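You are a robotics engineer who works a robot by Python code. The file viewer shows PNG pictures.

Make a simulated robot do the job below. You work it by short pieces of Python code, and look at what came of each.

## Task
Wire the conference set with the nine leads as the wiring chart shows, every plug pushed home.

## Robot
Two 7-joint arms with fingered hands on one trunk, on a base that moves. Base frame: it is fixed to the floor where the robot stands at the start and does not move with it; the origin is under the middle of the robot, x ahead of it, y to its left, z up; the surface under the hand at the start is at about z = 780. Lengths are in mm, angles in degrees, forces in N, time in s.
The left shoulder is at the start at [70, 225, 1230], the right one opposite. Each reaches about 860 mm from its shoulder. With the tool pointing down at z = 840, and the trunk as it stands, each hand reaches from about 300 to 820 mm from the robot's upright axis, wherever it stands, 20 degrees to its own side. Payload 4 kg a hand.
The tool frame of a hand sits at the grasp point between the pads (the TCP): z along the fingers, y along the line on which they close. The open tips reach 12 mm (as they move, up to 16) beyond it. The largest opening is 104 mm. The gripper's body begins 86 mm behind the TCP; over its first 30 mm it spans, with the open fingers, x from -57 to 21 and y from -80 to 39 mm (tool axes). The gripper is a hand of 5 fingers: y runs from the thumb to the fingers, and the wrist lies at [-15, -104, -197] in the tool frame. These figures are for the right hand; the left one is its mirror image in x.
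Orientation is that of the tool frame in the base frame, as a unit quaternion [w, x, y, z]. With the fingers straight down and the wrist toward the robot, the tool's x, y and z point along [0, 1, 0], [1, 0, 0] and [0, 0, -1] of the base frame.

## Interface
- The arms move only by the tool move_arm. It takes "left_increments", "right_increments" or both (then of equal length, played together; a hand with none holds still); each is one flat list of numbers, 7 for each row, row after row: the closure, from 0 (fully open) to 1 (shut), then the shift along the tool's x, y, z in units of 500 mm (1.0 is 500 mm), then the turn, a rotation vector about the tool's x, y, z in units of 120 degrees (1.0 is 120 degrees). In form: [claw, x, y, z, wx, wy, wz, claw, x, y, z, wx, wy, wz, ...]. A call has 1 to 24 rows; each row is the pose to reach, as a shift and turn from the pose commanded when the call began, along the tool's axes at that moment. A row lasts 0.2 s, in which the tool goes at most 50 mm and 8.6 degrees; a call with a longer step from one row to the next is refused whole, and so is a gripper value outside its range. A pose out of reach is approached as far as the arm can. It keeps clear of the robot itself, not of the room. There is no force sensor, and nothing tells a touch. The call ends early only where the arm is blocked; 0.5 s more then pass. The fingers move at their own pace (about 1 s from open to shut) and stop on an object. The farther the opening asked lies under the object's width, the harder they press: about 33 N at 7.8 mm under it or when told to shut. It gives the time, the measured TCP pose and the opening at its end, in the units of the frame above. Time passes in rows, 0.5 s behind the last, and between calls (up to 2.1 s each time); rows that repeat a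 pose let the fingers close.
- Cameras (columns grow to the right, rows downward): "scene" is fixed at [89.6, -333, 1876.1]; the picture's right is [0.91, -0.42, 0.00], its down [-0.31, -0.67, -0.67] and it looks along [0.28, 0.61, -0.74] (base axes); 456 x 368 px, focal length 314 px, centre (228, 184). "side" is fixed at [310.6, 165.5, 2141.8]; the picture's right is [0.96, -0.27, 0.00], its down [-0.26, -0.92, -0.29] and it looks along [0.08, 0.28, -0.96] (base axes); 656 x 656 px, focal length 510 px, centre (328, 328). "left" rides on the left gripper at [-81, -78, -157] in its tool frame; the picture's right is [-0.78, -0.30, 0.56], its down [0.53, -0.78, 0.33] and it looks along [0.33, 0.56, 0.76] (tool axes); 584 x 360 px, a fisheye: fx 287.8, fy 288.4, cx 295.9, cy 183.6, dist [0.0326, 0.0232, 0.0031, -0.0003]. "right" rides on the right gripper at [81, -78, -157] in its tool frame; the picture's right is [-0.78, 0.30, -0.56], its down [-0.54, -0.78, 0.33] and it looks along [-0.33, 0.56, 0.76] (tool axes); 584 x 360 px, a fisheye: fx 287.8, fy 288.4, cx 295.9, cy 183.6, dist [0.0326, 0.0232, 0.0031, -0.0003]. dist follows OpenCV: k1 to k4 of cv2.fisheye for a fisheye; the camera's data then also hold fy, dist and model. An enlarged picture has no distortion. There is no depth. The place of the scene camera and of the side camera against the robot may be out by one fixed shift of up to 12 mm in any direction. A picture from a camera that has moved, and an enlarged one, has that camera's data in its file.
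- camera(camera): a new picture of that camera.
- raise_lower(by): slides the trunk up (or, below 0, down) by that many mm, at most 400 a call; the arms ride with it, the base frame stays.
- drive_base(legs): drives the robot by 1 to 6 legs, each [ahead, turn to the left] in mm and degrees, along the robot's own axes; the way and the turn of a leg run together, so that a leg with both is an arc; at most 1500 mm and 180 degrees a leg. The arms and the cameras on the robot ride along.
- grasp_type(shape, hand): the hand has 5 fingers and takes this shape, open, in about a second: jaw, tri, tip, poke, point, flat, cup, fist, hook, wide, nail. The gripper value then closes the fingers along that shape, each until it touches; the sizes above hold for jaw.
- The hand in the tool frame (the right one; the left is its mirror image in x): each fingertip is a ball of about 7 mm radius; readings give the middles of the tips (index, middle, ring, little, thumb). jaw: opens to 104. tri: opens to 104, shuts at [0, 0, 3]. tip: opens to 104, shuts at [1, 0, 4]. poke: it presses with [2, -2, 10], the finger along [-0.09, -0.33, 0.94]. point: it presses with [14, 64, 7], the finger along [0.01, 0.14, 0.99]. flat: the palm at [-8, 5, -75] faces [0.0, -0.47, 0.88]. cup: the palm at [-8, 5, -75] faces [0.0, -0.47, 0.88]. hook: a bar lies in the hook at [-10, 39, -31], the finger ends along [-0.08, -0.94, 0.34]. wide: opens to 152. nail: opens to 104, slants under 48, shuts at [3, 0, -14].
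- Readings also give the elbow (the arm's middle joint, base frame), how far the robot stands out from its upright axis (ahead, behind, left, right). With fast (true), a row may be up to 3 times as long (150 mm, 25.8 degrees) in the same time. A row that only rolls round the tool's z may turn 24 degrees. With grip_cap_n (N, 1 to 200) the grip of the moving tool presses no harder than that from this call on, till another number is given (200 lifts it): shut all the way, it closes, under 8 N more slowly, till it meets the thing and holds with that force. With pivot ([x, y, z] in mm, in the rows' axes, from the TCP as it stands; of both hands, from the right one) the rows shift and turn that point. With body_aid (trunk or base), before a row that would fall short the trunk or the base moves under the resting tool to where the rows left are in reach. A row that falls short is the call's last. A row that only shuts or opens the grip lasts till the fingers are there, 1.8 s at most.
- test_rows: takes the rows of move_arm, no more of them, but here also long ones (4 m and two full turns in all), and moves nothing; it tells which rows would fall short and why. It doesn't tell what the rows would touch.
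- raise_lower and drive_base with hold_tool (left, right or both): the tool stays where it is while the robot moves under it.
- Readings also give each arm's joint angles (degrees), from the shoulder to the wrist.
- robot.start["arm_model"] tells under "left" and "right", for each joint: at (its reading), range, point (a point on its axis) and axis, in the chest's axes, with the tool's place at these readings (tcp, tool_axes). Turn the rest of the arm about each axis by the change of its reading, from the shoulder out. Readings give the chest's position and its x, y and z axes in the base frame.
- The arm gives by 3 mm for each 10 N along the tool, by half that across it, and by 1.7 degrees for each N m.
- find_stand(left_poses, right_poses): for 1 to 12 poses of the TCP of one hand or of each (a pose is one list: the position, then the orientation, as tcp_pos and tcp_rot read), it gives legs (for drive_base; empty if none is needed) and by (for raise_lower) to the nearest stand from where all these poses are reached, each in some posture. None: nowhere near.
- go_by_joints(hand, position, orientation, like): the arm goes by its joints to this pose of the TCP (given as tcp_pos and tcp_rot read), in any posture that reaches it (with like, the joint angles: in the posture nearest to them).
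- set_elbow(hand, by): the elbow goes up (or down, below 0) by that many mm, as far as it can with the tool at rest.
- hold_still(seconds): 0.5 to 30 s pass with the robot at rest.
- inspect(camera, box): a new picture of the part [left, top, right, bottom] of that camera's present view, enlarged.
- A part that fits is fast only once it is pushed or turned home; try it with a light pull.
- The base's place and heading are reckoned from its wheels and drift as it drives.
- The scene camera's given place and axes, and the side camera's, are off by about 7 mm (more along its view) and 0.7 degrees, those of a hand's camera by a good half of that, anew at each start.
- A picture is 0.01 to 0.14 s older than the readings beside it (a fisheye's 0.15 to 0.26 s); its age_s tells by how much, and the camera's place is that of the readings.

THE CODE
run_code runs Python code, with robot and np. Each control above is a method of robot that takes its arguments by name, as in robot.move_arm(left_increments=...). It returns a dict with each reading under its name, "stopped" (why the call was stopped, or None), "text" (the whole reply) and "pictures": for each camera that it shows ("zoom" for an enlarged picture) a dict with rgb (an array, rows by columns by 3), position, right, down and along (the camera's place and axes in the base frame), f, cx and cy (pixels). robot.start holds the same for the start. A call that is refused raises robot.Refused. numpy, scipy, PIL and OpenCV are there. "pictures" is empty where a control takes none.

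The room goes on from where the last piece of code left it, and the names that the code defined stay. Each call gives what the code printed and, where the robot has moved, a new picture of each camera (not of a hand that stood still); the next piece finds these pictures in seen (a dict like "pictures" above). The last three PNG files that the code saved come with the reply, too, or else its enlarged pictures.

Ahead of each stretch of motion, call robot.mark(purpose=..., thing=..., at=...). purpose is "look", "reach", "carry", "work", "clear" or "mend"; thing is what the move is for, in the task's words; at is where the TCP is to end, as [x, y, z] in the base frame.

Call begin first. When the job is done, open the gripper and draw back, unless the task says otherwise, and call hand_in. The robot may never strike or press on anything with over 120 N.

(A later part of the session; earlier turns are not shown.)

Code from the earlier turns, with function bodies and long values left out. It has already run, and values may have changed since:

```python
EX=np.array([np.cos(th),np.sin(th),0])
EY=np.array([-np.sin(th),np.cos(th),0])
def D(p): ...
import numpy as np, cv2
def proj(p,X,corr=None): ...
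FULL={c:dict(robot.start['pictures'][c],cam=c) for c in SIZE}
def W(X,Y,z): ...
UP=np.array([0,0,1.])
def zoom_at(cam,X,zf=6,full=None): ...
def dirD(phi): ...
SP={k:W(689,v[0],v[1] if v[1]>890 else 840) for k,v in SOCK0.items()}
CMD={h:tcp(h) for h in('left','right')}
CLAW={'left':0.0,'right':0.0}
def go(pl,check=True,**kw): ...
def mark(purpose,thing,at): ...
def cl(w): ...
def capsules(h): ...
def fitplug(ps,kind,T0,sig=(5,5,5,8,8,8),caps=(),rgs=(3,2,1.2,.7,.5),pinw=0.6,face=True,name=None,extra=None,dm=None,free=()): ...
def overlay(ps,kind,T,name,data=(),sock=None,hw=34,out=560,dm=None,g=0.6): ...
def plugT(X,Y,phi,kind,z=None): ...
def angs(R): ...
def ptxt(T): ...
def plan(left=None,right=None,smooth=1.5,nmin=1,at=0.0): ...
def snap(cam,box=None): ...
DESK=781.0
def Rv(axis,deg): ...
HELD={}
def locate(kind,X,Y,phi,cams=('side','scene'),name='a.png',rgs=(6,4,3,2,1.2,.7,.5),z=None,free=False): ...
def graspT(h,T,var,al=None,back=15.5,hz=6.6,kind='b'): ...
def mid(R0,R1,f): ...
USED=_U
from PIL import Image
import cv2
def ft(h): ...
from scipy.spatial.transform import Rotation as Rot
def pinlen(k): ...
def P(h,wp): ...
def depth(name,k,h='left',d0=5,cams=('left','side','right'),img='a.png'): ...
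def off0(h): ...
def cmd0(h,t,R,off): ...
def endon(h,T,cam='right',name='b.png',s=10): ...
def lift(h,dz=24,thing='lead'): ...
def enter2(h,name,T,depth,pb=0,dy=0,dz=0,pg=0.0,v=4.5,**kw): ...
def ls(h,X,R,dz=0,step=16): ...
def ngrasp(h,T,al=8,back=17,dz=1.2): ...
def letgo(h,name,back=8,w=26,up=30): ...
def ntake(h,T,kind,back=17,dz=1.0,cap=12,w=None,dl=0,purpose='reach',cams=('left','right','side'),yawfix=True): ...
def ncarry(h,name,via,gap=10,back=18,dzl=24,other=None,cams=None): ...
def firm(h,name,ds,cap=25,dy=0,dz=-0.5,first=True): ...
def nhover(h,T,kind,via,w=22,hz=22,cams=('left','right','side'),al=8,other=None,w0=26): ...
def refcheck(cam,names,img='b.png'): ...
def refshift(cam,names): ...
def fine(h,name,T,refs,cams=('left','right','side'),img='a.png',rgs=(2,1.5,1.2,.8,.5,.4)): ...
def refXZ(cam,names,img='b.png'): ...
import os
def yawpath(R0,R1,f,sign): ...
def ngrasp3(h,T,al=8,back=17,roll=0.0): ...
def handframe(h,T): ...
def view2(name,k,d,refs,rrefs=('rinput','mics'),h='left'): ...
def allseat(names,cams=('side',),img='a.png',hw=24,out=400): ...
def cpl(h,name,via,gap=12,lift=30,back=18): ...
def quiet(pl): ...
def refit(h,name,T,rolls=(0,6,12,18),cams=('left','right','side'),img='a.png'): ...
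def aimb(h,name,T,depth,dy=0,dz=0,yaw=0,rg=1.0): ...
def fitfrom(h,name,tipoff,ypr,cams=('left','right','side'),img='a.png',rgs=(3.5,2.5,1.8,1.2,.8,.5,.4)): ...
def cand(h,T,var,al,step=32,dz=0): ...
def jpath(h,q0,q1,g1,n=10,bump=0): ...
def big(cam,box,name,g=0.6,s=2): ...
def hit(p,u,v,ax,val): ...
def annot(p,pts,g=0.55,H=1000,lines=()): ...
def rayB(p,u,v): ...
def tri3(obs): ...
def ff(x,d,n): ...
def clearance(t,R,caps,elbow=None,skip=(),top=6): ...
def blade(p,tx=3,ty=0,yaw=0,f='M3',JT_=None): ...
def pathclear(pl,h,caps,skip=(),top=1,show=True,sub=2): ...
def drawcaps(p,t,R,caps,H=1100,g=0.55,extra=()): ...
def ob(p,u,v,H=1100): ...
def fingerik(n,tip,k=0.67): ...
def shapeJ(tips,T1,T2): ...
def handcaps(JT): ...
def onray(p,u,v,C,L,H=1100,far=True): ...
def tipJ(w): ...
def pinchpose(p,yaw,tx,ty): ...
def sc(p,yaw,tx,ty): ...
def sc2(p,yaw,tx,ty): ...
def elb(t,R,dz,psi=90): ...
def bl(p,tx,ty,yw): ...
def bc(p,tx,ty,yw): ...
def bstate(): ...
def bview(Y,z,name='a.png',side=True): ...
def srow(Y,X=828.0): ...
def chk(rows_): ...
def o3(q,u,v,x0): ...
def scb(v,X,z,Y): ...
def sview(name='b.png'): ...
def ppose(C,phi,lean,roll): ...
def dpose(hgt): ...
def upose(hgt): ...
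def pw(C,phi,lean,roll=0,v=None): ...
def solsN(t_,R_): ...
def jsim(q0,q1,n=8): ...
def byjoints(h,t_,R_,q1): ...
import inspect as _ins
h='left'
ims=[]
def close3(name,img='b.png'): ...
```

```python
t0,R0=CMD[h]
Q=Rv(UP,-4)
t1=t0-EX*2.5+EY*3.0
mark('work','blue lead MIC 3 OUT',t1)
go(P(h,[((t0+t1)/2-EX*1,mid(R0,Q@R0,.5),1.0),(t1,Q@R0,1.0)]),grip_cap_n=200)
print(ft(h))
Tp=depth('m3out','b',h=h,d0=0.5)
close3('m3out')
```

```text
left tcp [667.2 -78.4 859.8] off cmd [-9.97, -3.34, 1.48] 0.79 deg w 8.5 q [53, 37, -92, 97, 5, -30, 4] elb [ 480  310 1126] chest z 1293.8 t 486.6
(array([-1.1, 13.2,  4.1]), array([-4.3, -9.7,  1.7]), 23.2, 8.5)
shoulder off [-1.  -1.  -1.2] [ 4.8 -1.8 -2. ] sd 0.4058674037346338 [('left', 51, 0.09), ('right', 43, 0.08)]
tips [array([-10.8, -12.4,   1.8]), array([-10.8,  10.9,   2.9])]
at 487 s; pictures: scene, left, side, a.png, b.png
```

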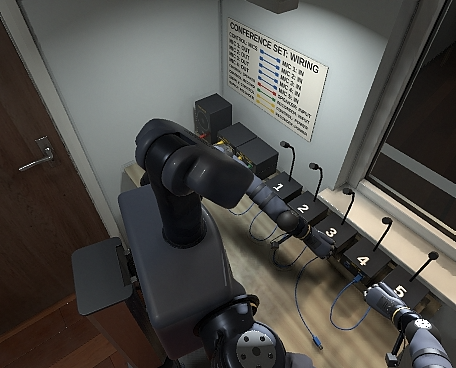

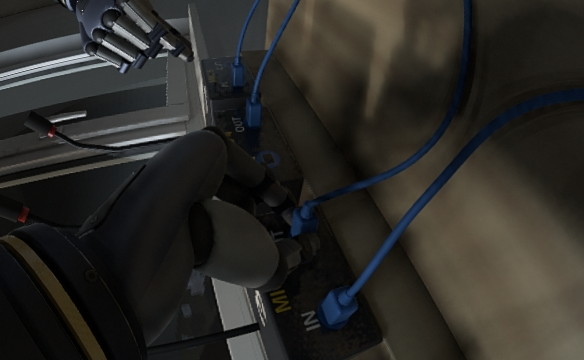

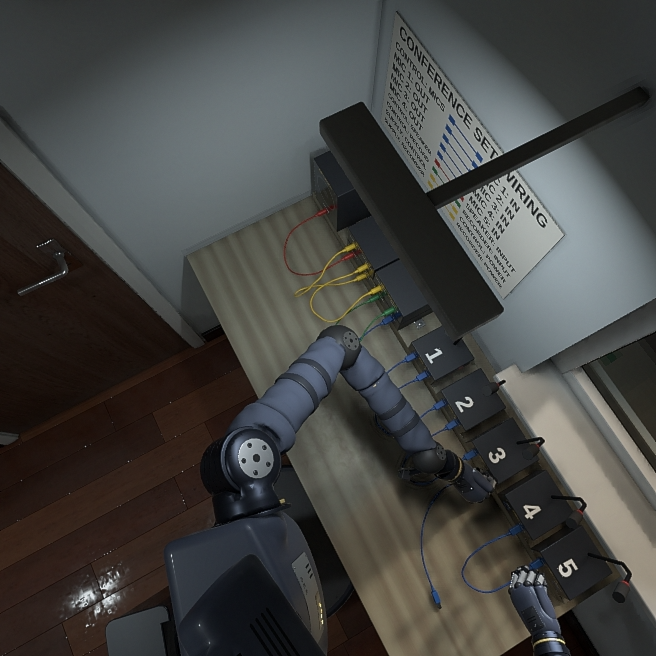

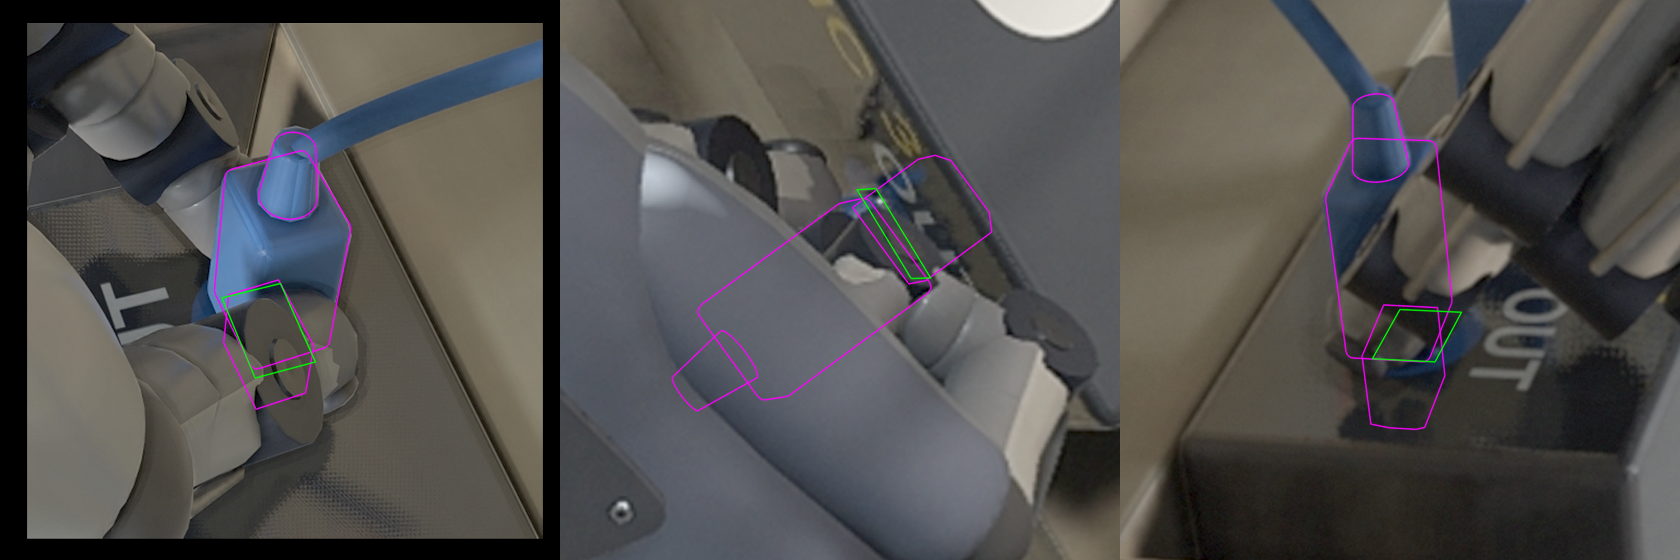

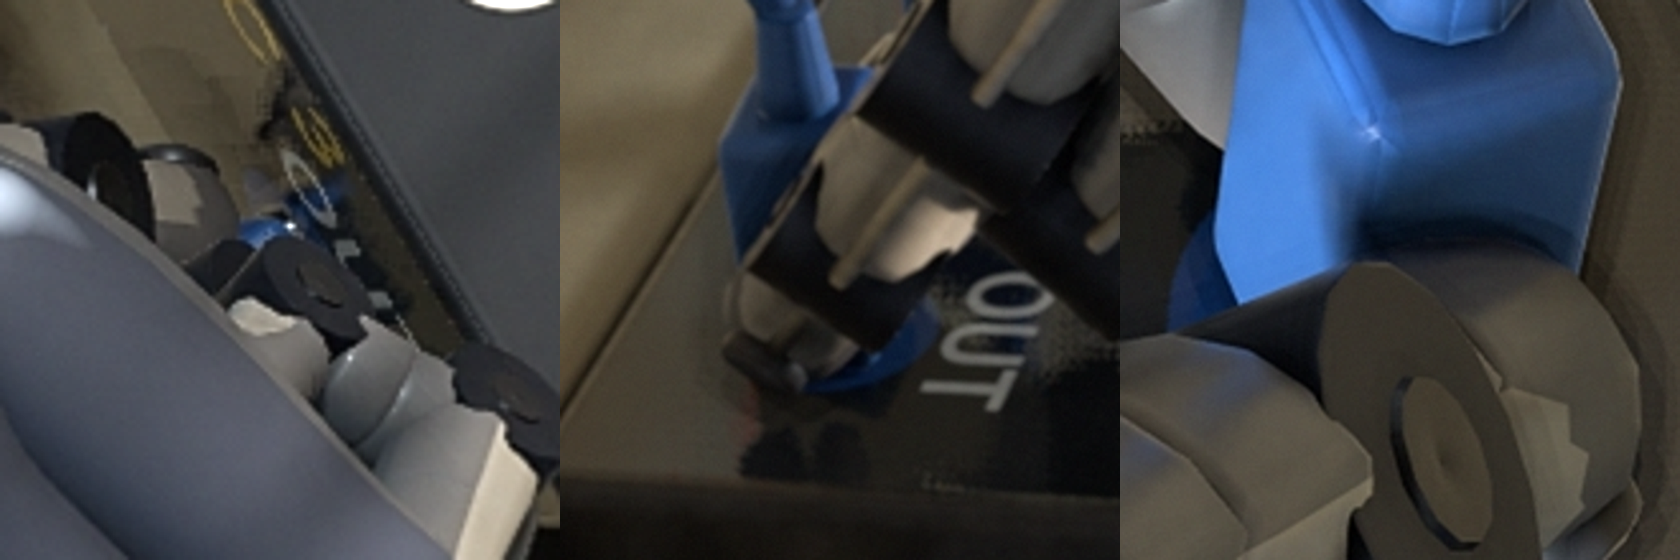

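```python
t0,R0=CMD[h]
Robs=Rv(UP,-12)@graspT('left',plugT(600,0,0,'b',DESK+5.85),'L',al=45)[1]
u=-EY*3
rows=[(t0-EX*6+u*0.7,R0,1.0),(t0-EX*10+u,R0,cl(32)),(t0-EX*10.5+u,R0,cl(32)),(t0-EX*13+u+UP*12,R0,cl(32))]
sv=CMD[h];svc=CLAW[h];CMD[h]=rows[-1][:2];CLAW[h]=cl(32)
pl2=plan(left=[(t0-EX*26+u+UP*42,R0,cl(32),22),(W(632,55,908),Robs,cl(32),40)])
CMD[h]=sv;CLAW[h]=svc
pl={h:([(a,b) for a,b,c in rows]+pl2[h][0],np.r_[[c for a,b,c in rows],pl2[h][1]])}
print(quiet(pl),[D(t).round().tolist() for t,R in pl[h][0]])
print(np.degrees(Rot.from_matrix(Robs@R0.T).as_rotvec()))
```

```text
(True, '') [[671.0, -77.0, 858.0], [667.0, -78.0, 858.0], [667.0, -78.0, 858.0], [664.0, -78.0, 870.0], [662.0, -78.0, 876.0], [655.0, -77.0, 891.0], [648.0, -58.0, 901.0], [643.0, -23.0, 903.0], [638.0, 12.0, 906.0], [634.0, 44.0, 907.0], [632.0, 55.0, 908.0]]
[-4.4  0.1 -9.7]
at 487 s; pictures: scene, side
```

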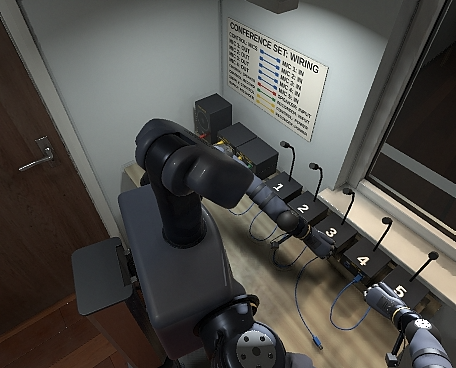

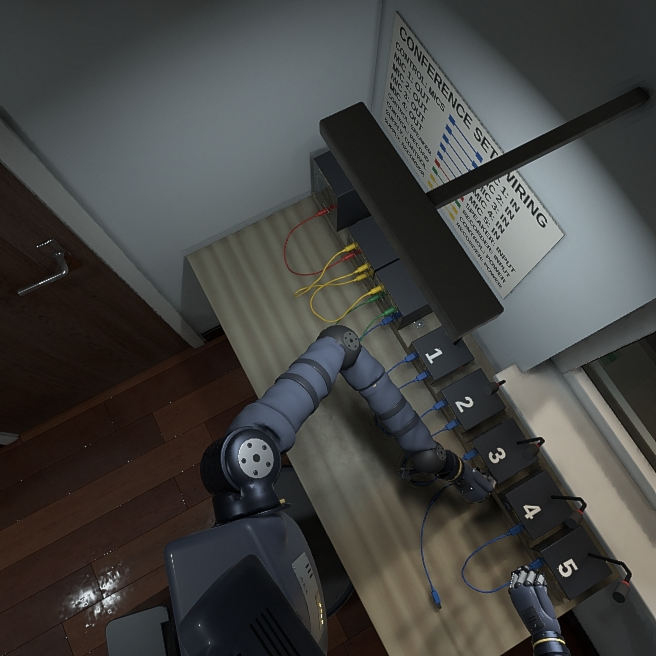

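```python
ps_,cs_=pl[h]
USED.add('m3out');HELD.pop(h,None)
mark('clear','blue lead MIC 3 OUT',ps_[5][0])
go({h:(ps_[:6],cs_[:6])})
for c in ('side','right','left'): FULL[c]=snap(c)
allseat(['m3out','m3in','m4out'],cams=('side','right'),img='a.png')
close3('m3out')
```

```text
left tcp [654.4 -77.  890.6] off cmd [-0.47, -0.47, -0.81] 0.43 deg w 30.6 q [55, 40, -93, 105, 7, -36, 4] elb [ 481  322 1141] chest z 1293.7 t 488.3
m3out [-1.6 -0.6  0.1] [ 4.2 -0.1  4.6] [('side', 15, 0.05), ('right', 78, 0.07)]
Traceback (most recent call last):
  File "code285", line 6, in <module>
    allseat(['m3out','m3in','m4out'],cams=('side','right'),img='a.png')
    ~~~~~~~^^^^^^^^^^^^^^^^^^^^^^^^^^^^^^^^^^^^^^^^^^^^^^^^^^^^^^^^^^^^
  File "code173", line 12, in allseat
    overlay(ps[:1],k,Tq,'t.png',hw=hw,out=out);ims.append(np.asarray(Image.open('t.png').convert('RGB'))[:out,:out])
    ~~~~~~~^^^^^^^^^^^^^^^^^^^^^^^^^^^^^^^^^^^
TypeError: 'tuple' object is not callable
at 488 s; pictures: scene, left, side, 2462_zoom.png, 2463_zoom.png
```

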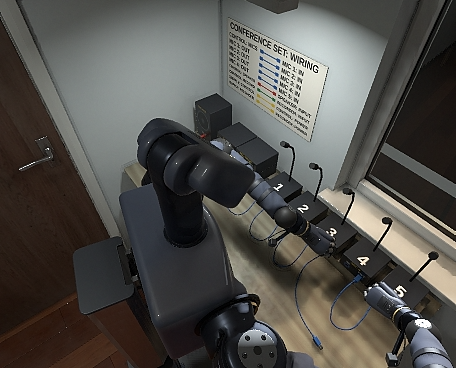

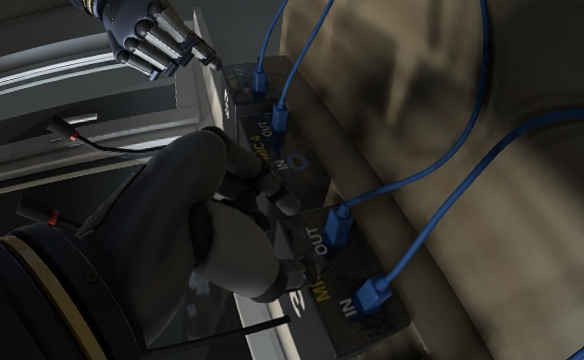

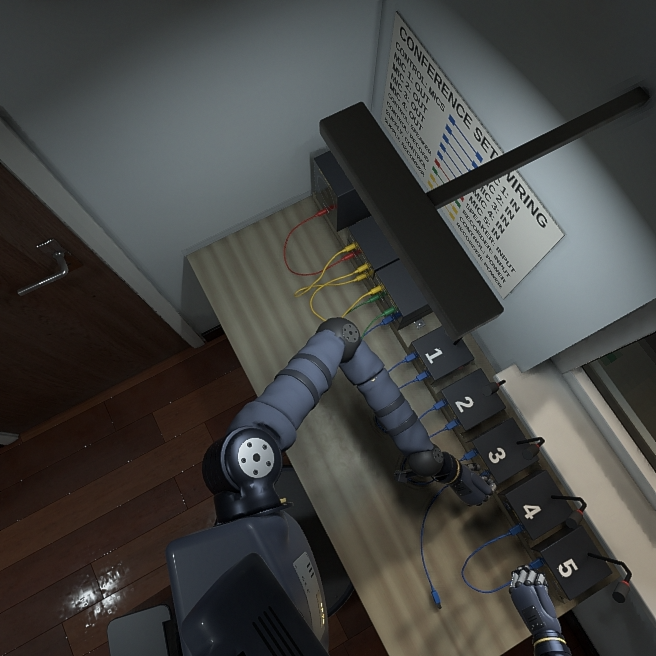

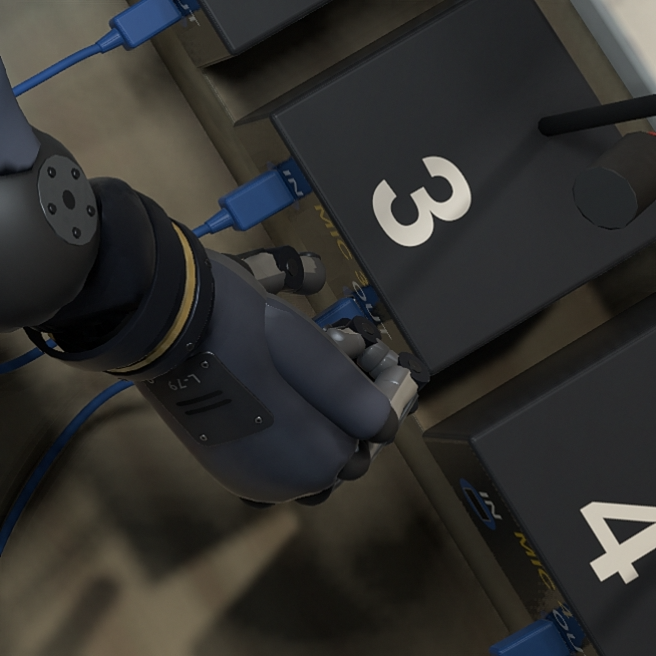

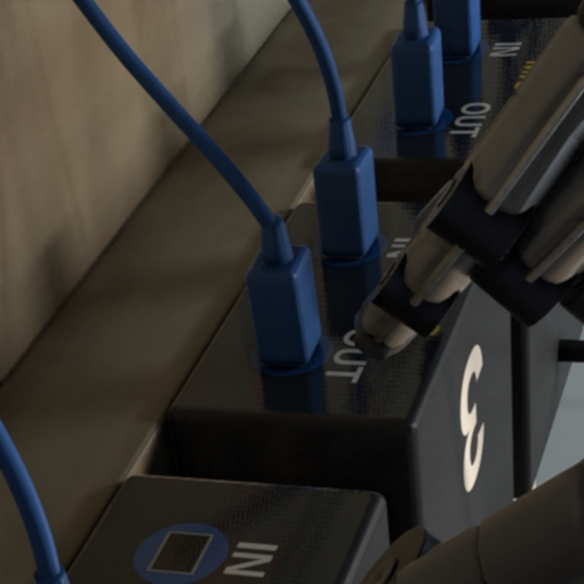

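```python
import types,builtins
def allnames(co):
    s=set(co.co_names)
    for c in co.co_consts:
        if hasattr(c,'co_code'): s|=allnames(c)
    return s
G_=globals()
import dis
def called(co):
    out=set()
    for i in dis.get_instructions(co):
        if i.opname=='LOAD_GLOBAL' and (i.arg&1): out.add(i.argval)
    for c in co.co_consts:
        if hasattr(c,'co_code'): out|=called(c)
    return out
bad={}
for k_,f_ in list(G_.items()):
    if isinstance(f_,types.FunctionType) and f_.__globals__ is G_:
        for n_ in called(f_.__code__):
            if n_ in G_ and not callable(G_[n_]) and not isinstance(G_[n_],types.ModuleType): bad.setdefault(n_,[]).append(k_)
print(bad)
ins=list(dis.get_instructions(overlay))
for j,i in enumerate(ins):
    if i.argval=='sv': print([(x.opname,x.argval) for x in ins[j:j+16]])
```

```text
{'sv': ['sheet', 'pic'], 'rows': ['release']}
at 488 s; pictures: none, as the robot has not moved
```

```python
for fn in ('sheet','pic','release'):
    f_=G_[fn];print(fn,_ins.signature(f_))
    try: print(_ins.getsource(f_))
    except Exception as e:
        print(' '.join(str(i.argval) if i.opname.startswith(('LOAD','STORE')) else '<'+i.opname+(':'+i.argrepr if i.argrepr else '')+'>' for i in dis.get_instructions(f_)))
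print([k_ for k_,f_ in G_.items() if isinstance(f_,types.FunctionType) and f_.__globals__ is G_ and 'rows' in allnames(f_.__code__)])
```

```text
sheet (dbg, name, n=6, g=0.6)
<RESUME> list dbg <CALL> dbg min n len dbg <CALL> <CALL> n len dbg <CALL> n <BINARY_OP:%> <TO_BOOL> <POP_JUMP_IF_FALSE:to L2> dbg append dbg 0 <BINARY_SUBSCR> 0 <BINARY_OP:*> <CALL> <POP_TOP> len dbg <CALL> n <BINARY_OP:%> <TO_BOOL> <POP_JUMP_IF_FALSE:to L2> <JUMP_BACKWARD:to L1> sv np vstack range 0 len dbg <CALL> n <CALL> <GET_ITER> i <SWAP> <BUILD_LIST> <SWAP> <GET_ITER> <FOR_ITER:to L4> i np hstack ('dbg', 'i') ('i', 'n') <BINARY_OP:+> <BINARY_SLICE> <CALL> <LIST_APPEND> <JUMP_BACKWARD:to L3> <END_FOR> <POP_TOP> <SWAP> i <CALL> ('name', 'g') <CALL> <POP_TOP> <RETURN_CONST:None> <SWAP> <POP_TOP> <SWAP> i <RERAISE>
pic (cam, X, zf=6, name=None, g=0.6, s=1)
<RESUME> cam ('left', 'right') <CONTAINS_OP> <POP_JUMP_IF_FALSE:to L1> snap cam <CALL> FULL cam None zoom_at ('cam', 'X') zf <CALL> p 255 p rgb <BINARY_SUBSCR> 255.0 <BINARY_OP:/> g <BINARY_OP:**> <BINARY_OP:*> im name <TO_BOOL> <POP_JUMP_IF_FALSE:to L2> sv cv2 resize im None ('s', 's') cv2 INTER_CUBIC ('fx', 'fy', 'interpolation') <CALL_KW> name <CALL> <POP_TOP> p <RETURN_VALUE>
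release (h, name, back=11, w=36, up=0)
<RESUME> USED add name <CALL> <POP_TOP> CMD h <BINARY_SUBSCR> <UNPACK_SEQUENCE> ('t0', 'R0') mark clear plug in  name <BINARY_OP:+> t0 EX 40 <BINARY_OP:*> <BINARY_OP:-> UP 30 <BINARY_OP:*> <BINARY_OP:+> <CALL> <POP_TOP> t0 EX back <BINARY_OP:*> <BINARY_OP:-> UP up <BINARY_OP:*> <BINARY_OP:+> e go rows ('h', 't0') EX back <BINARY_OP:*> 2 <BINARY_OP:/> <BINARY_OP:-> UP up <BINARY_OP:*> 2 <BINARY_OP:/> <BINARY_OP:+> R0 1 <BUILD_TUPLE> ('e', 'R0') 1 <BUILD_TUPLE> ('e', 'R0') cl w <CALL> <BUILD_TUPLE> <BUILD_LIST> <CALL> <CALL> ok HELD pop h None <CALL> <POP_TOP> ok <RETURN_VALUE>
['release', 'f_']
at 488 s; pictures: none, as the robot has not moved
```

```python
def sv(im,name,g=1.0):
    a_=np.clip(np.asarray(im,float),0,255)
    Image.fromarray((255*(a_/255)**g).astype(np.uint8)).save(name)
rows=P
allseat(['m3out','m3in','m4out','m2out'],cams=('right','left','side'),img='a.png')
allseat(['m3out','m3in','m4out','m2out'],cams=('left','right'),img='c.png')
close3('m3out')
```

```text
m3out [-1.7 -0.4  0.1] [ 4.6 -0.3  3.7] [('right', 77, 0.05), ('left', 46, 0.08), ('side', 15, 0.03)]
m3in [-0.1  0.1  0.1] [-0.2 -0.4  6.4] [('right', 81, 0.09), ('left', 49, 0.08), ('side', 83, 0.03)]
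m4out [-0.6  0.3  0.1] [-2.7 -0.9  0.6] [('right', 64, 0.08), ('left', 70, 0.12), ('side', 84, 0.14)]
m2out [-0.3  0.   0.2] [ 1.8 -0.4  5. ] [('right', 82, 0.11), ('side', 81, 0.07)]
m3out [-1.7 -0.2  0.1] [ 4.5 -0.2  3.9] [('left', 44, 0.08), ('right', 77, 0.05)]
m3in [-1.4 -0.2  0.2] [ 0.1 -0.6  6.7] [('left', 56, 0.1), ('right', 83, 0.08)]
m4out [-1.7 -0.1  0.1] [-3.  -1.2 -4.1] [('left', 73, 0.09), ('right', 52, 0.04)]
m2out [-1.3  0.1  0.2] [ 0.5 -0.1  6.6] [('right', 84, 0.06)]
at 488 s; pictures: a.png, c.png, b.png
```

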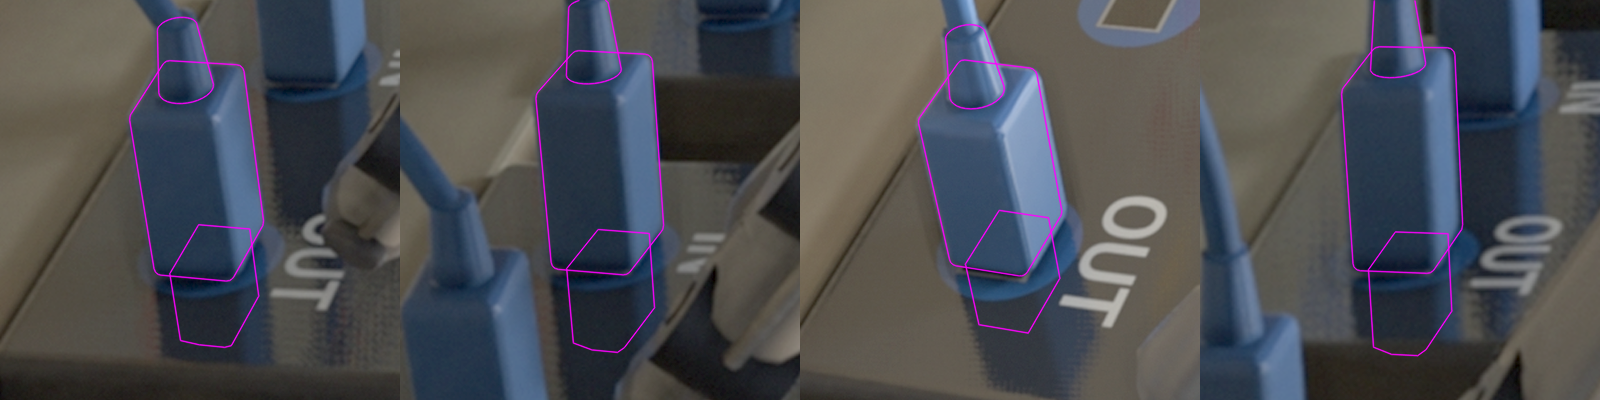

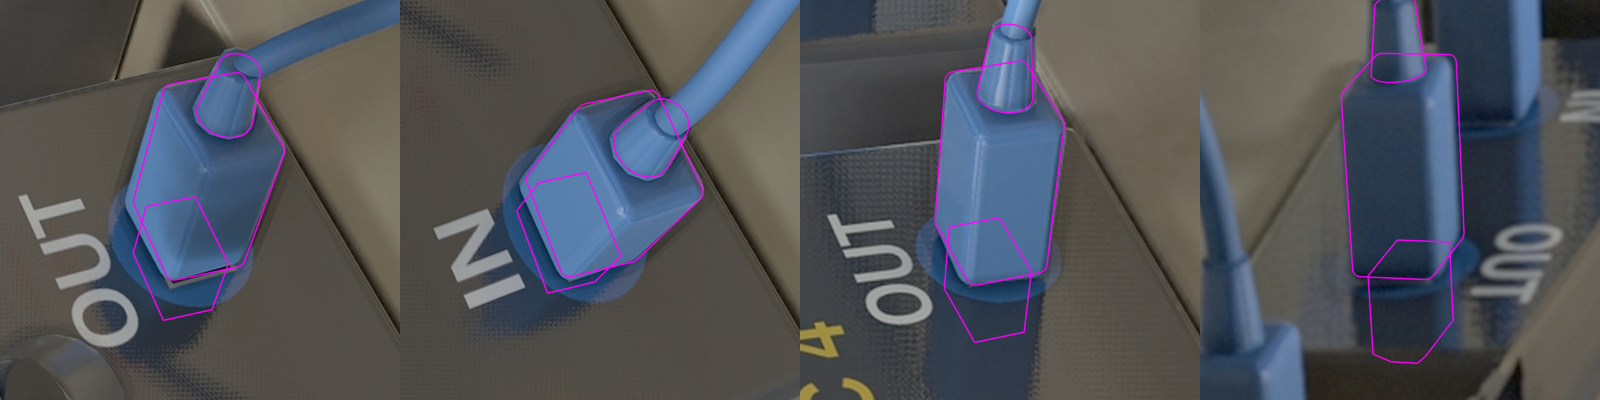

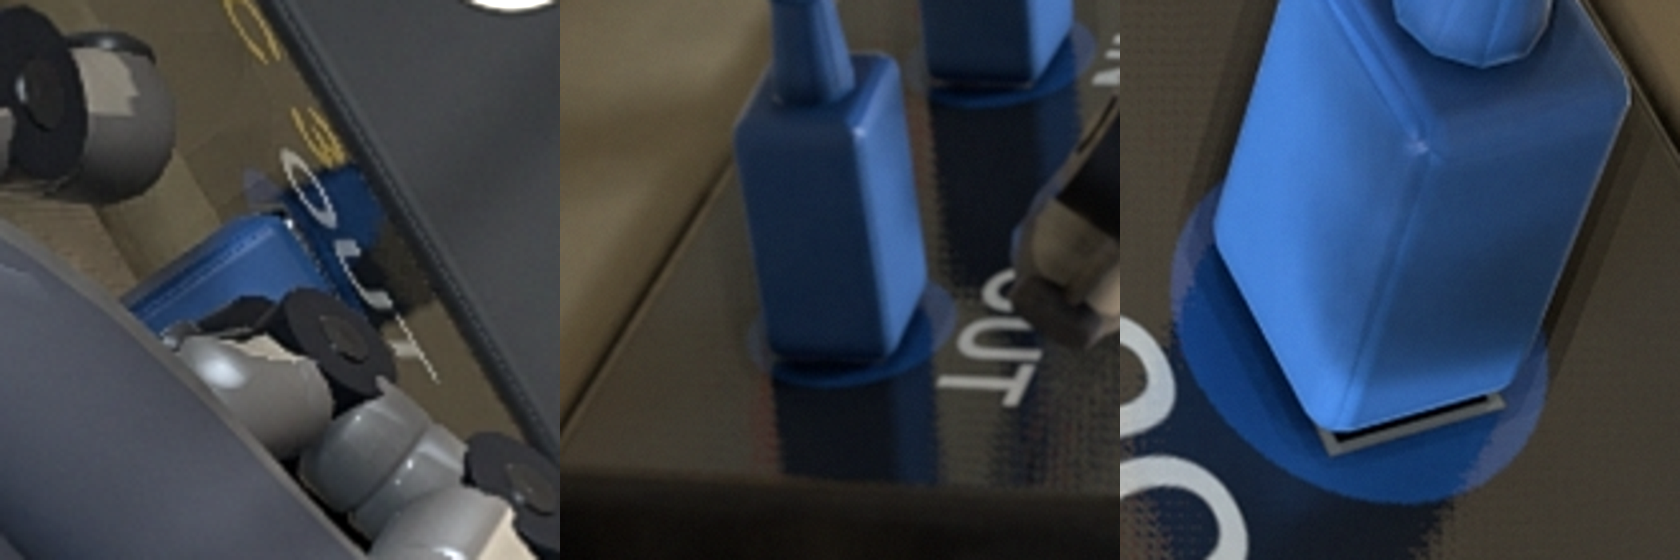

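```python
for c in ('side','scene','right'): FULL[c]=snap(c)
p=zoom_at('side',W(480,-220,790),zf=3);Image.fromarray(p['rgb']).save('b.png');pS=p
Image.fromarray(FULL['right']['rgb']).save('c.png')
print([proj(FULL['side'],W(X,Y,787)).round() for X,Y in ((430,-280),(440,-290))])
TR=locate('b',433,-292,-88,cams=('side','scene'),name='a.png',rgs=(10,6,4,3,2,1.2,.7,.5))
```

```text
[array([439., 603.]), array([444., 605.])]
shoulder [418.9, -293.98, 786.87] yaw/pitch/roll [-121.2, -0.1, 0.6] centre [ 425.6 -282.9  786.9] [('side', 54, 0.24), ('scene', 54, 0.26)]
at 488 s; pictures: b.png, c.png, a.png
```

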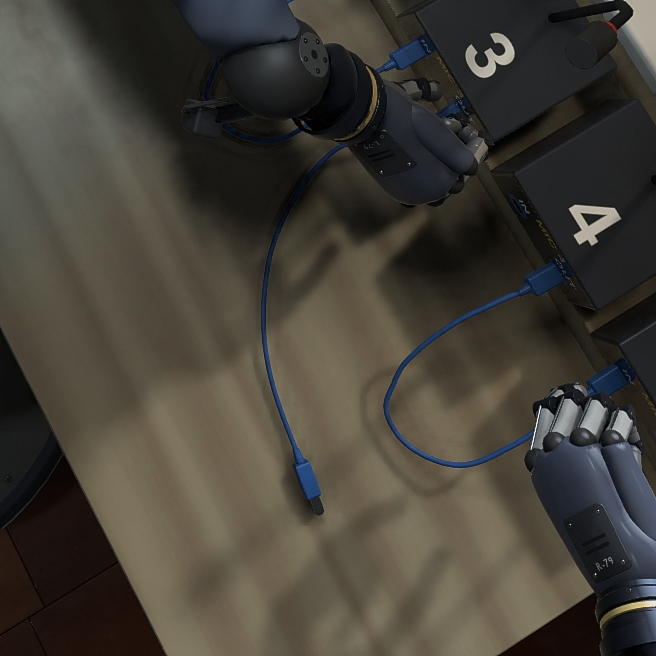

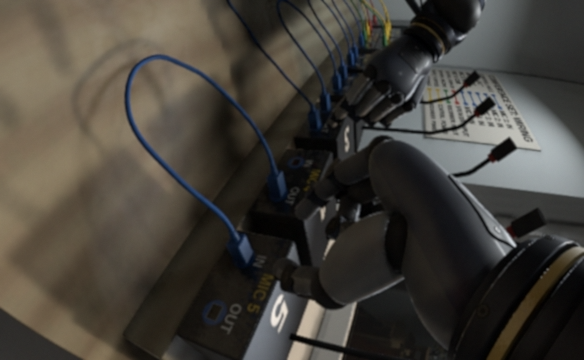

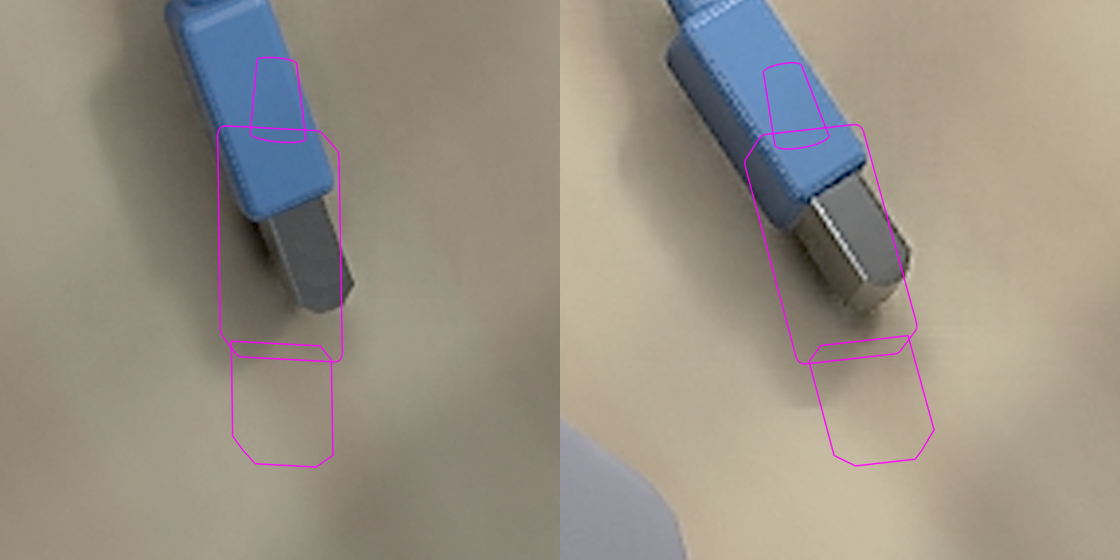

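```python
c0=W(428,-266,788)
ps=[zoom_at(c,c0) for c in ('side','scene')]
for p in ps: p['sn']=0.2
res_=[]
for roll in (70,90,110):
    a=dirD(-101);Rr=Rv(a,roll)@np.array([a,np.cross(UP,a),UP]).T
    T0=(W(426,-274,788),Rr)
    Tq,sd,info=fitplug(ps,'b',T0,sig=(8,8,2,20,6,10),face=False,caps=capsules('left')+capsules('right'),rgs=(5,4,3,2,1.2,.7,.5))
    print(roll,ptxt(Tq),sd,info);res_.append((sum(i[1] for i in info),Tq))
res_.sort(key=lambda r_:-r_[0]);TR=res_[0][1];overlay(ps,'b',TR,'a.png')
```

```text
70 shoulder [429.52, -278.75, 786.99] yaw/pitch/roll [-99.3, -0.0, 90.0] [0.2 0.6 0.4 0.6 0.5 1. ] [('side', 178, 0.1), ('scene', 182, 0.04)]
90 shoulder [429.57, -278.77, 786.74] yaw/pitch/roll [-99.3, -0.1, 89.9] [0.2 0.7 0.2 0.6 0.3 1.1] [('side', 178, 0.1), ('scene', 182, 0.04)]
110 shoulder [430.11, -278.55, 789.03] yaw/pitch/roll [-98.0, -0.5, 76.2] [0.2 0.8 0.2 0.6 0.3 1.2] [('side', 177, 0.09), ('scene', 178, 0.23)]
at 488 s; pictures: a.png
```

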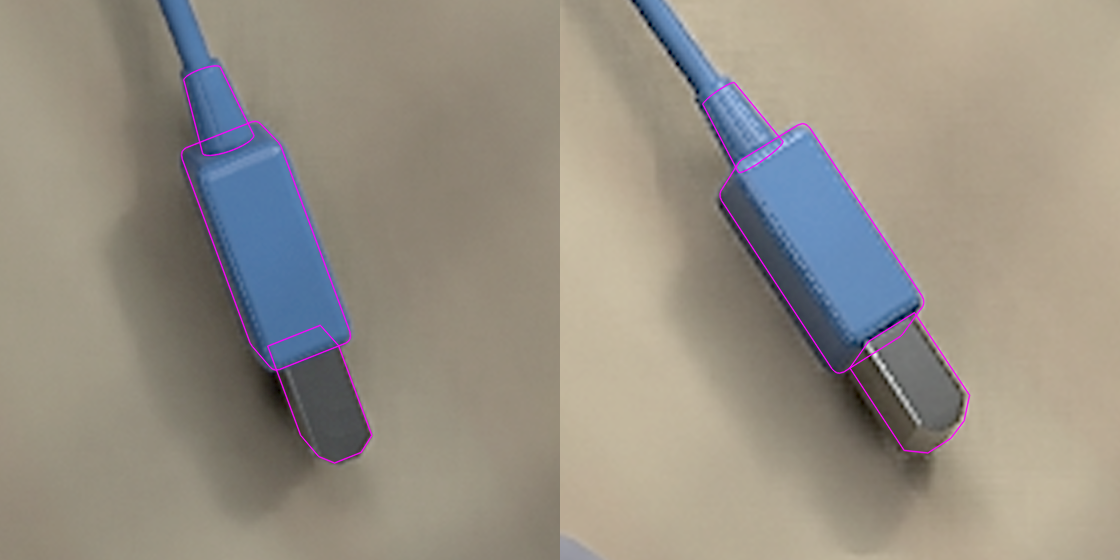

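```python
import glob
print(os.getcwd());fs=sorted(glob.glob('*.png'),key=os.path.getmtime);print(len(fs),fs[-12:])
print([d_ for d_ in os.listdir('.') if not d_.endswith('.png')][:20])
print({k_:(v_ if k_!='rgb' else None) for k_,v_ in seen['side'].items()})
```

```text
/workdir/runs/start0
12 ['s_dev.png', 't_dev.png', 't_mic.png', 'T2.png', 'T3.png', 'T4.png', 'v_side.png', 'v_scene.png', 'v_left.png', 'b.png', 'c.png', 'a.png']
['now.json', '.link', 'lib3.py', '.new', '.mark', '.shown', 'lib6.py', 'lib2.py', 'printed.txt', 'lib5.py', 'lib7.py', 'pics', 'lib1.py']
{'position': array([ 310.6,  165.5, 2141.8]), 'right': array([ 1. , -0.3,  0. ]), 'down': array([-0.3, -0.9, -0.3]), 'along': array([ 0.1,  0.3, -1. ]), 'f': 510.0, 'cx': 328.0, 'cy': 328.0, 'age_s': 0.074, 'rgb': None}
at 488 s; pictures: none, as the robot has not moved
```

```python
fs=sorted(glob.glob('pics/*.png'));fs=[f for f in fs if int(os.path.basename(f).split('_')[0])>2325]
print([os.path.basename(f) for f in fs if 'zoom' not in f][:70])
```

```text
['2329_left.png', '2330_side.png', '2331_right.png', '2334_left.png', '2334_right.png', '2334_scene.png', '2334_side.png', '2335_side.png', '2336_scene.png', '2339_left.png', '2339_right.png', '2339_scene.png', '2339_side.png', '2345_left.png', '2346_side.png', '2349_left.png', '2349_right.png', '2349_scene.png', '2349_side.png', '2352_left.png', '2354_left.png', '2355_side.png', '2358_left.png', '2358_right.png', '2358_scene.png', '2358_side.png', '2362_left.png', '2362_right.png', '2362_scene.png', '2362_side.png', '2366_left.png', '2367_left.png', '2369_left.png', '2369_right.png', '2369_scene.png', '2369_side.png', '2370_left.png', '2371_left.png', '2373_right.png', '2374_right.png', '2390_left.png', '2391_left.png', '2393_right.png', '2394_right.png',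 '2400_left.png', '2400_right.png', '2400_scene.png', '2400_side.png', '2401_right.png', '2402_right.png', '2412_left.png', '2413_side.png', '2414_right.png', '2418_left.png', '2418_right.png', '2418_scene.png', '2418_side.png', '2421_left.png', '2422_side.png', '2423_right.png', '2427_left.png', '2427_right.png', '2427_scene.png', '2427_side.png', '2433_left.png', '2434_side.png', '2435_right.png', '2442_left.png', '2442_right.png', '2442_scene.png']
at 488 s; pictures: none, as the robot has not moved
```

```python
ims=[]
for n_,cam,X in (('2349','side',W(428,-222,787)),('2362','side',W(428,-222,787)),('2369','side',W(430,-268,787)),('2349','scene',W(428,-222,787)),('2362','scene',W(428,-222,787)),('2369','scene',W(430,-268,787))):
    im=Image.open(f'pics/{n_}_{cam}.png').convert('RGB');u_,v_=proj(FULL[cam],X);r_=16 if cam=='side' else 12
    ims.append(np.asarray(im.crop((int(u_-r_),int(v_-r_),int(u_+r_),int(v_+r_))).resize((400,400),Image.BICUBIC)))
sv(np.vstack([np.hstack(ims[:3]),np.hstack(ims[3:])]),'a.png',0.7)
print([os.path.basename(f) for f in fs if 'zoom' in f][:20])
```

```text
['2332_zoom.png', '2333_zoom.png', '2337_zoom.png', '2347_zoom.png', '2348_zoom.png', '2356_zoom.png', '2357_zoom.png', '2359_zoom.png', '2360_zoom.png', '2368_zoom.png', '2372_zoom.png', '2375_zoom.png', '2376_zoom.png', '2377_zoom.png', '2378_zoom.png', '2379_zoom.png', '2380_zoom.png', '2381_zoom.png', '2382_zoom.png', '2383_zoom.png']
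at 488 s; pictures: a.png
```

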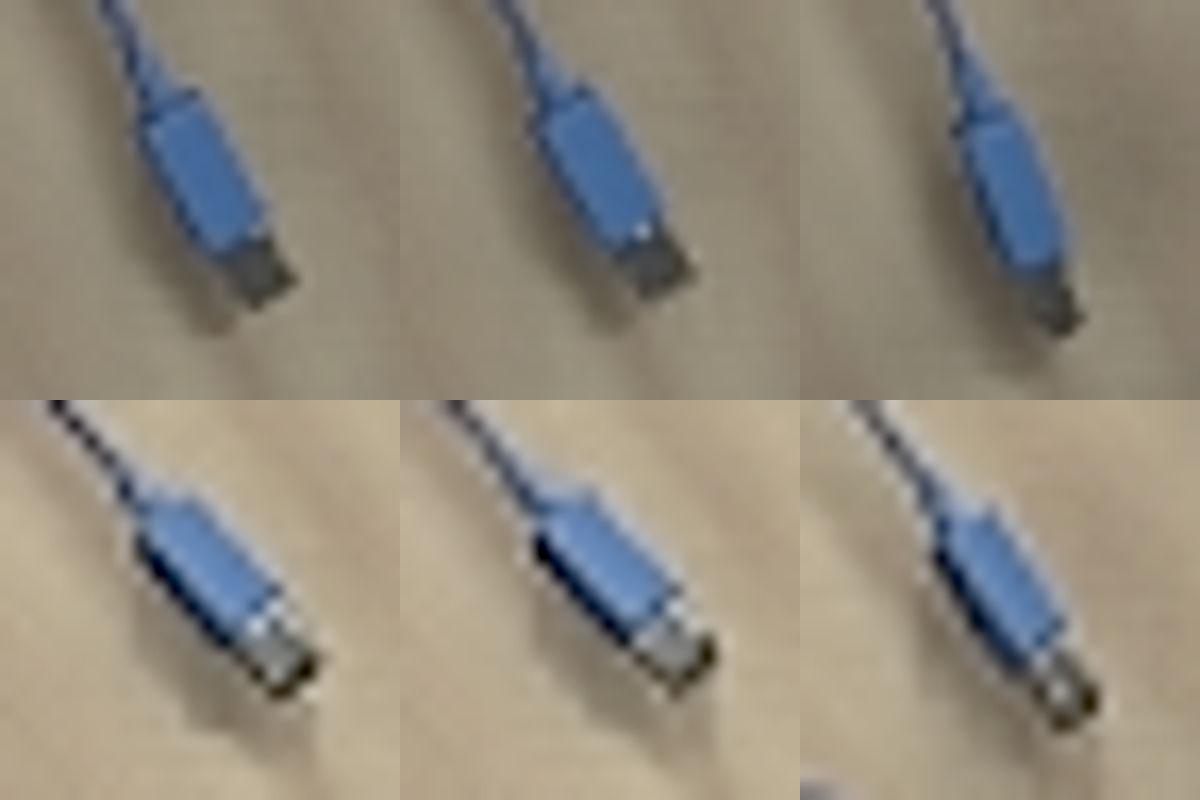

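```python
from scipy import ndimage as ndi
def bluemask(p):
    a_=p['rgb'].astype(float);return (a_[...,2]>a_[...,0]*1.35+8)&(a_[...,2]>a_[...,1]*1.12)
pA=zoom_at('side',W(520,-200,810),zf=3);pB=zoom_at('scene',W(520,-200,810),zf=3)
mA=bluemask(pA);mB=bluemask(pB);dB=ndi.distance_transform_edt(~mB)-ndi.distance_transform_edt(mB)
pC=FULL['right'];mC=bluemask(pC);dC=ndi.distance_transform_edt(~mC)-ndi.distance_transform_edt(mC)
dA=ndi.distance_transform_edt(~mA)-ndi.distance_transform_edt(mA)
def dval(dm,p,Pts):
    uv=np.array([proj(p,x) for x in Pts]);ok=(uv[:,0]>0)&(uv[:,1]>0)&(uv[:,0]<dm.shape[1]-1)&(uv[:,1]<dm.shape[0]-1)
    return np.where(ok,ndi.map_coordinates(dm,[uv[:,1],uv[:,0]],order=1,mode='nearest'),0)
from scipy.interpolate import CubicSpline
from scipy.optimize import least_squares
def fitcable(ctrl,cams):
    ctrl=np.array(ctrl,float);s_=np.linspace(0,1,len(ctrl));ss=np.linspace(0,1,60)
    def cur(x):
        c_=ctrl.copy();c_[1:-1]+=x.reshape(-1,3);return CubicSpline(s_,c_)(ss)
    def f_(x):
        C=cur(x);Pts=[W(*c_) for c_ in C]
        return np.r_[np.concatenate([dval(dm,p,Pts)+2 for dm,p in cams]),x*0.03,np.diff(C,2,axis=0).ravel()*0.7]
    x=least_squares(f_,np.zeros(3*(len(ctrl)-2)),loss='soft_l1',f_scale=3,diff_step=None,x_scale=5).x
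    return cur(x)
CE=fitcable([(643,-218.3,853),(585,-213,842),(525,-220,825),(492,-255,815),(522,-298,825),(585,-305,842),(643,-302.3,853)],[(dA,pA),(dB,pB),(dC,pC)])
CD=fitcable([(643,-79,853),(590,-80,830),(535,-100,805),(488,-138,792),(455,-188,786),(435.5,-243,787.5)],[(dA,pA),(dB,pB)])
print(CE[::5].round());print(CD[::5].round())
ims=[]
for p in (pA,pB):
    im=p['rgb'].copy()
    for C in (CE,CD):
        for c_ in C: cv2.circle(im,tuple(int(round(q_)) for q_ in proj(p,W(*c_))),1,(255,0,255),-1)
    ims.append(cv2.resize(im,(int(im.shape[1]*656/im.shape[0]),656)))
sv(np.hstack(ims),'a.png',0.8)
for phi in (-99,):
    for al in (45,38,30,20):
        cand('right',plugT(442,-281,phi,'b',DESK+5.85),'L',al)
```

```text
[[ 643. -218.  853.]
 [ 617. -213.  848.]
 [ 589. -213.  837.]
 [ 560. -218.  824.]
 [ 535. -230.  810.]
 [ 516. -247.  800.]
 [ 510. -267.  795.]
 [ 518. -287.  798.]
 [ 532. -302.  804.]
 [ 542. -310.  813.]
 [ 559. -311.  824.]
 [ 594. -307.  839.]]
[[ 643.  -79.  853.]
 [ 604.  -66.  819.]
 [ 576.  -64.  797.]
 [ 556.  -69.  785.]
 [ 540.  -79.  781.]
 [ 522.  -90.  782.]
 [ 501. -103.  787.]
 [ 480. -120.  790.]
 [ 463. -147.  789.]
 [ 450. -178.  785.]
 [ 441. -209.  782.]
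 [ 436. -232.  782.]]
right L 45 tcp [ 443. -277.  790.]    L 440
   -28.0 [ -20   -9  -22  100  109   59 -162] elbow [  45 -179  983]
   4.0 [  -7   10  -44  100  125   81 -150] elbow [  88 -300  967]
   36.0 [  13   23  -72  100  145   99 -132] elbow [ 178 -388  993]
   100.0 [  61   12 -132  100 -160  106  -81] elbow [ 385 -377 1126]
   -28.0 [-20  -9 -22 100 -70 -59  17] elbow [  45 -179  983]
   4.0 [ -7  10 -44 100 -54 -81  29] elbow [  88 -300  967]
   36.0 [ 13  23 -72 100 -34 -99  47] elbow [ 178 -388  993]
   68.0 [  39   24 -104  100   -8 -109   71] elbow [ 288 -416 1052]
   100.0 [  61   12 -132  100   19 -106   98] elbow [ 385 -377 1126]
right L 38 tcp [ 443. -277.  790.]    L 421
   -28.0 [ -21   -9  -19  105  118   55 -166] elbow [  38 -176  986]
   4.0 [  -9   11  -40  105  130   77 -150] elbow [  74 -303  970]
   36.0 [  11   26  -68  105  148   94 -130] elbow [ 162 -400  996]
   -28.0 [-21  -9 -19 105 -61 -55  13] elbow [  38 -176  986]
   4.0 [ -9  11 -40 105 -49 -77  29] elbow [  74 -303  970]
   36.0 [ 11  26 -68 105 -31 -94  49] elbow [ 162 -400  996]
   68.0 [  38   28 -101  105   -9 -103   73] elbow [ 274 -436 1057]
   100.0 [  62   17 -131  105   15 -102  100] elbow [ 378 -402 1134]
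right L 30 tcp [ 443. -277.  791.]    L 403
   4.0 [ -12   12  -35  109  137   72 -151] elbow [  59 -304  972]
   36.0 [   7   28  -62  109  151   88 -129] elbow [ 141 -411  999]
   -28.0 [-23 -10 -15 109 -50 -52   7] elbow [  33 -170  989]
   4.0 [-12  12 -35 109 -42 -72  28] elbow [  59 -304  972]
   36.0 [  7  28 -62 109 -28 -88  50] elbow [ 141 -411  999]
   68.0 [ 36  33 -97 109  -9 -97  75] elbow [ 253 -458 1062]
   100.0 [  62   23 -129  109   11  -96  102] elbow [ 363 -432 1140]
right L 20 tcp [ 443. -278.  791.]    L 385
   4.0 [ -16   11  -27  113  147   65 -154] elbow [  40 -299  976]
   36.0 [   1   31  -53  113  156   78 -129] elbow [ 110 -418 1004]
   -28.0 [-24 -13  -8 113 -34 -49  -1] elbow [  31 -159  993]
   4.0 [-16  11 -27 113 -32 -65  25] elbow [  40 -299  976]
   36.0 [  1  31 -53 113 -23 -78  50] elbow [ 110 -418 1004]
   68.0 [ 31  39 -90 113 -10 -86  77] elbow [ 219 -481 1066]
   100.0 [  61   31 -127  113    4  -88  104] elbow [ 335 -468 1146]
at 488 s; pictures: a.png
```

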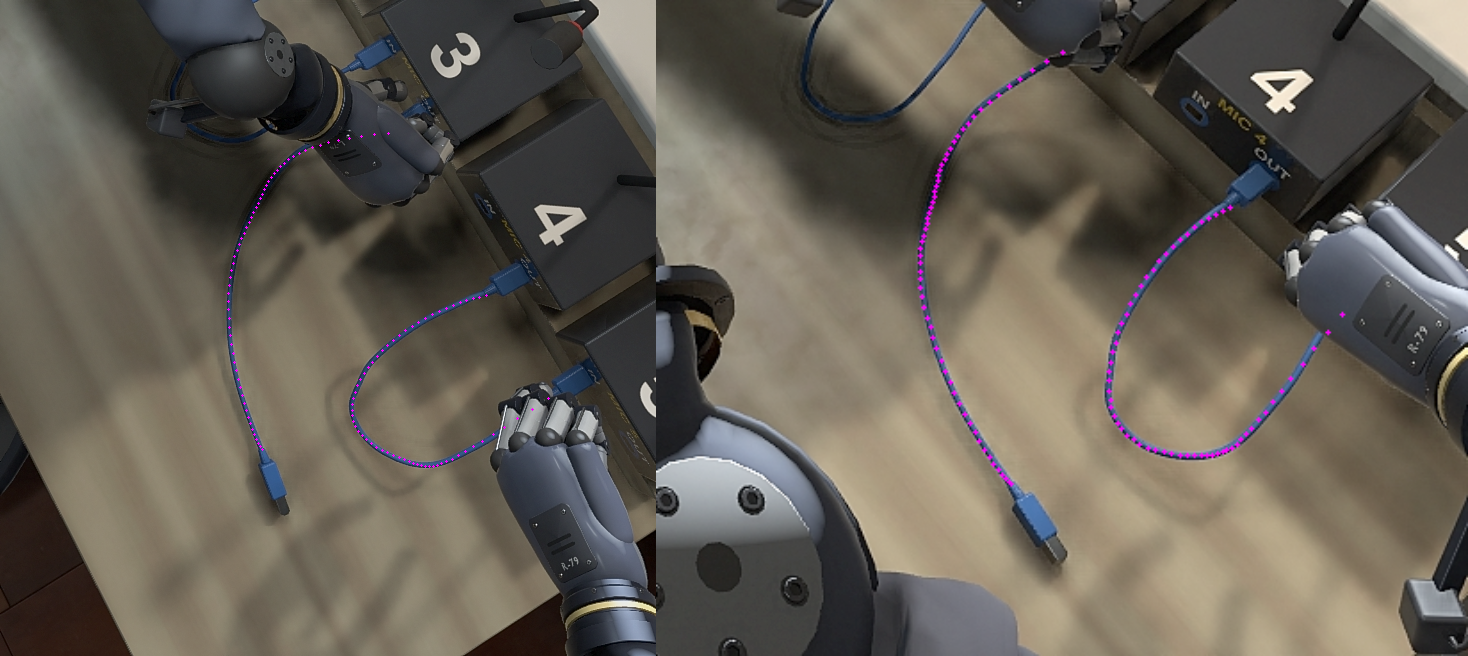

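```python
h='right'
aP=dirD(angs(TR[1])[0]);nP=np.cross(UP,aP);S0=TR[0].copy();S0[2]=DESK
Tflat=(S0+nP*0.8+UP*5.85,np.array([aP,nP,UP]).T)
gR=graspT('right',Tflat,'L',al=41,back=13.5,hz=6.6)
hov=gR[0]+UP*26
t0,R0=CMD['right']
wr=[(W(590,-300,905),mid(R0,gR[1],0.2),cl(24)),(W(480,-280,870),mid(R0,gR[1],0.72),cl(24)),(hov+UP*12,gR[1],cl(24)),(hov,gR[1],cl(24),12)]
tl,Rl=CMD['left']
wl=[(W(648,-60,901),Rl,cl(32)),(W(632,55,908),Robs,cl(32),30)]
pl=plan(left=wl,right=wr)
print(quiet(pl),len(pl['right'][0]))
for (t,R),(t2,R2) in zip(pl['right'][0],pl['left'][0]):
    print(D(t).round(), 'wrist',D(t+R@np.array([-15,-104,-197])).round(),'cam',D(t+R@np.array([81,-78,-157])).round(),'L',D(t2).round())
```

```text
(True, '') 17
[ 625. -303.  912.] wrist [ 522. -423. 1071.] cam [ 473. -404.  977.] L [654. -75. 892.]
[ 612. -302.  910.] wrist [ 496. -409. 1068.] cam [ 450. -384.  974.] L [653. -71. 894.]
[ 599. -301.  907.] wrist [ 469. -392. 1064.] cam [ 427. -362.  970.] L [651. -64. 897.]
[ 585. -299.  903.] wrist [ 444. -373. 1060.] cam [ 406. -337.  966.] L [648. -56. 899.]
[ 570. -296.  899.] wrist [ 421. -352. 1055.] cam [ 388. -311.  961.] L [646. -45. 902.]
[ 556. -294.  894.] wrist [ 400. -330. 1050.] cam [ 373. -285.  956.] L [645. -35. 903.]
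[ 541. -291.  889.] wrist [ 381. -307. 1045.] cam [ 361. -259.  951.] L [643. -25. 903.]
[ 526. -288.  885.] wrist [ 366. -284. 1040.] cam [ 352. -233.  946.] L [642. -15. 904.]
[ 512. -286.  880.] wrist [ 353. -261. 1035.] cam [ 346. -209.  941.] L [640.  -5. 904.]
[ 497. -283.  875.] wrist [ 342. -238. 1030.] cam [ 343. -185.  937.] L [639.   5. 905.]
[ 483. -280.  870.] wrist [ 335. -216. 1024.] cam [ 342. -163.  931.] L [637.  16. 906.]
[ 471. -277.  862.] wrist [ 332. -194. 1016.] cam [ 346. -143.  923.] L [636.  26. 906.]
[ 459. -273.  851.] wrist [ 332. -174. 1005.] cam [ 353. -124.  913.] L [635.  36. 907.]
[ 448. -269.  841.] wrist [ 334. -154.  995.] cam [ 362. -108.  903.] L [634.  44. 907.]
[ 437. -266.  831.] wrist [ 337. -139.  985.] cam [371. -95. 893.] L [633.  50. 908.]
[ 433. -264.  820.] wrist [ 339. -133.  975.] cam [374. -91. 883.] L [632.  54. 908.]
[ 433. -264.  816.] wrist [ 339. -133.  971.] cam [374. -91. 879.] L [632.  55. 908.]
at 488 s; pictures: scene, side
```

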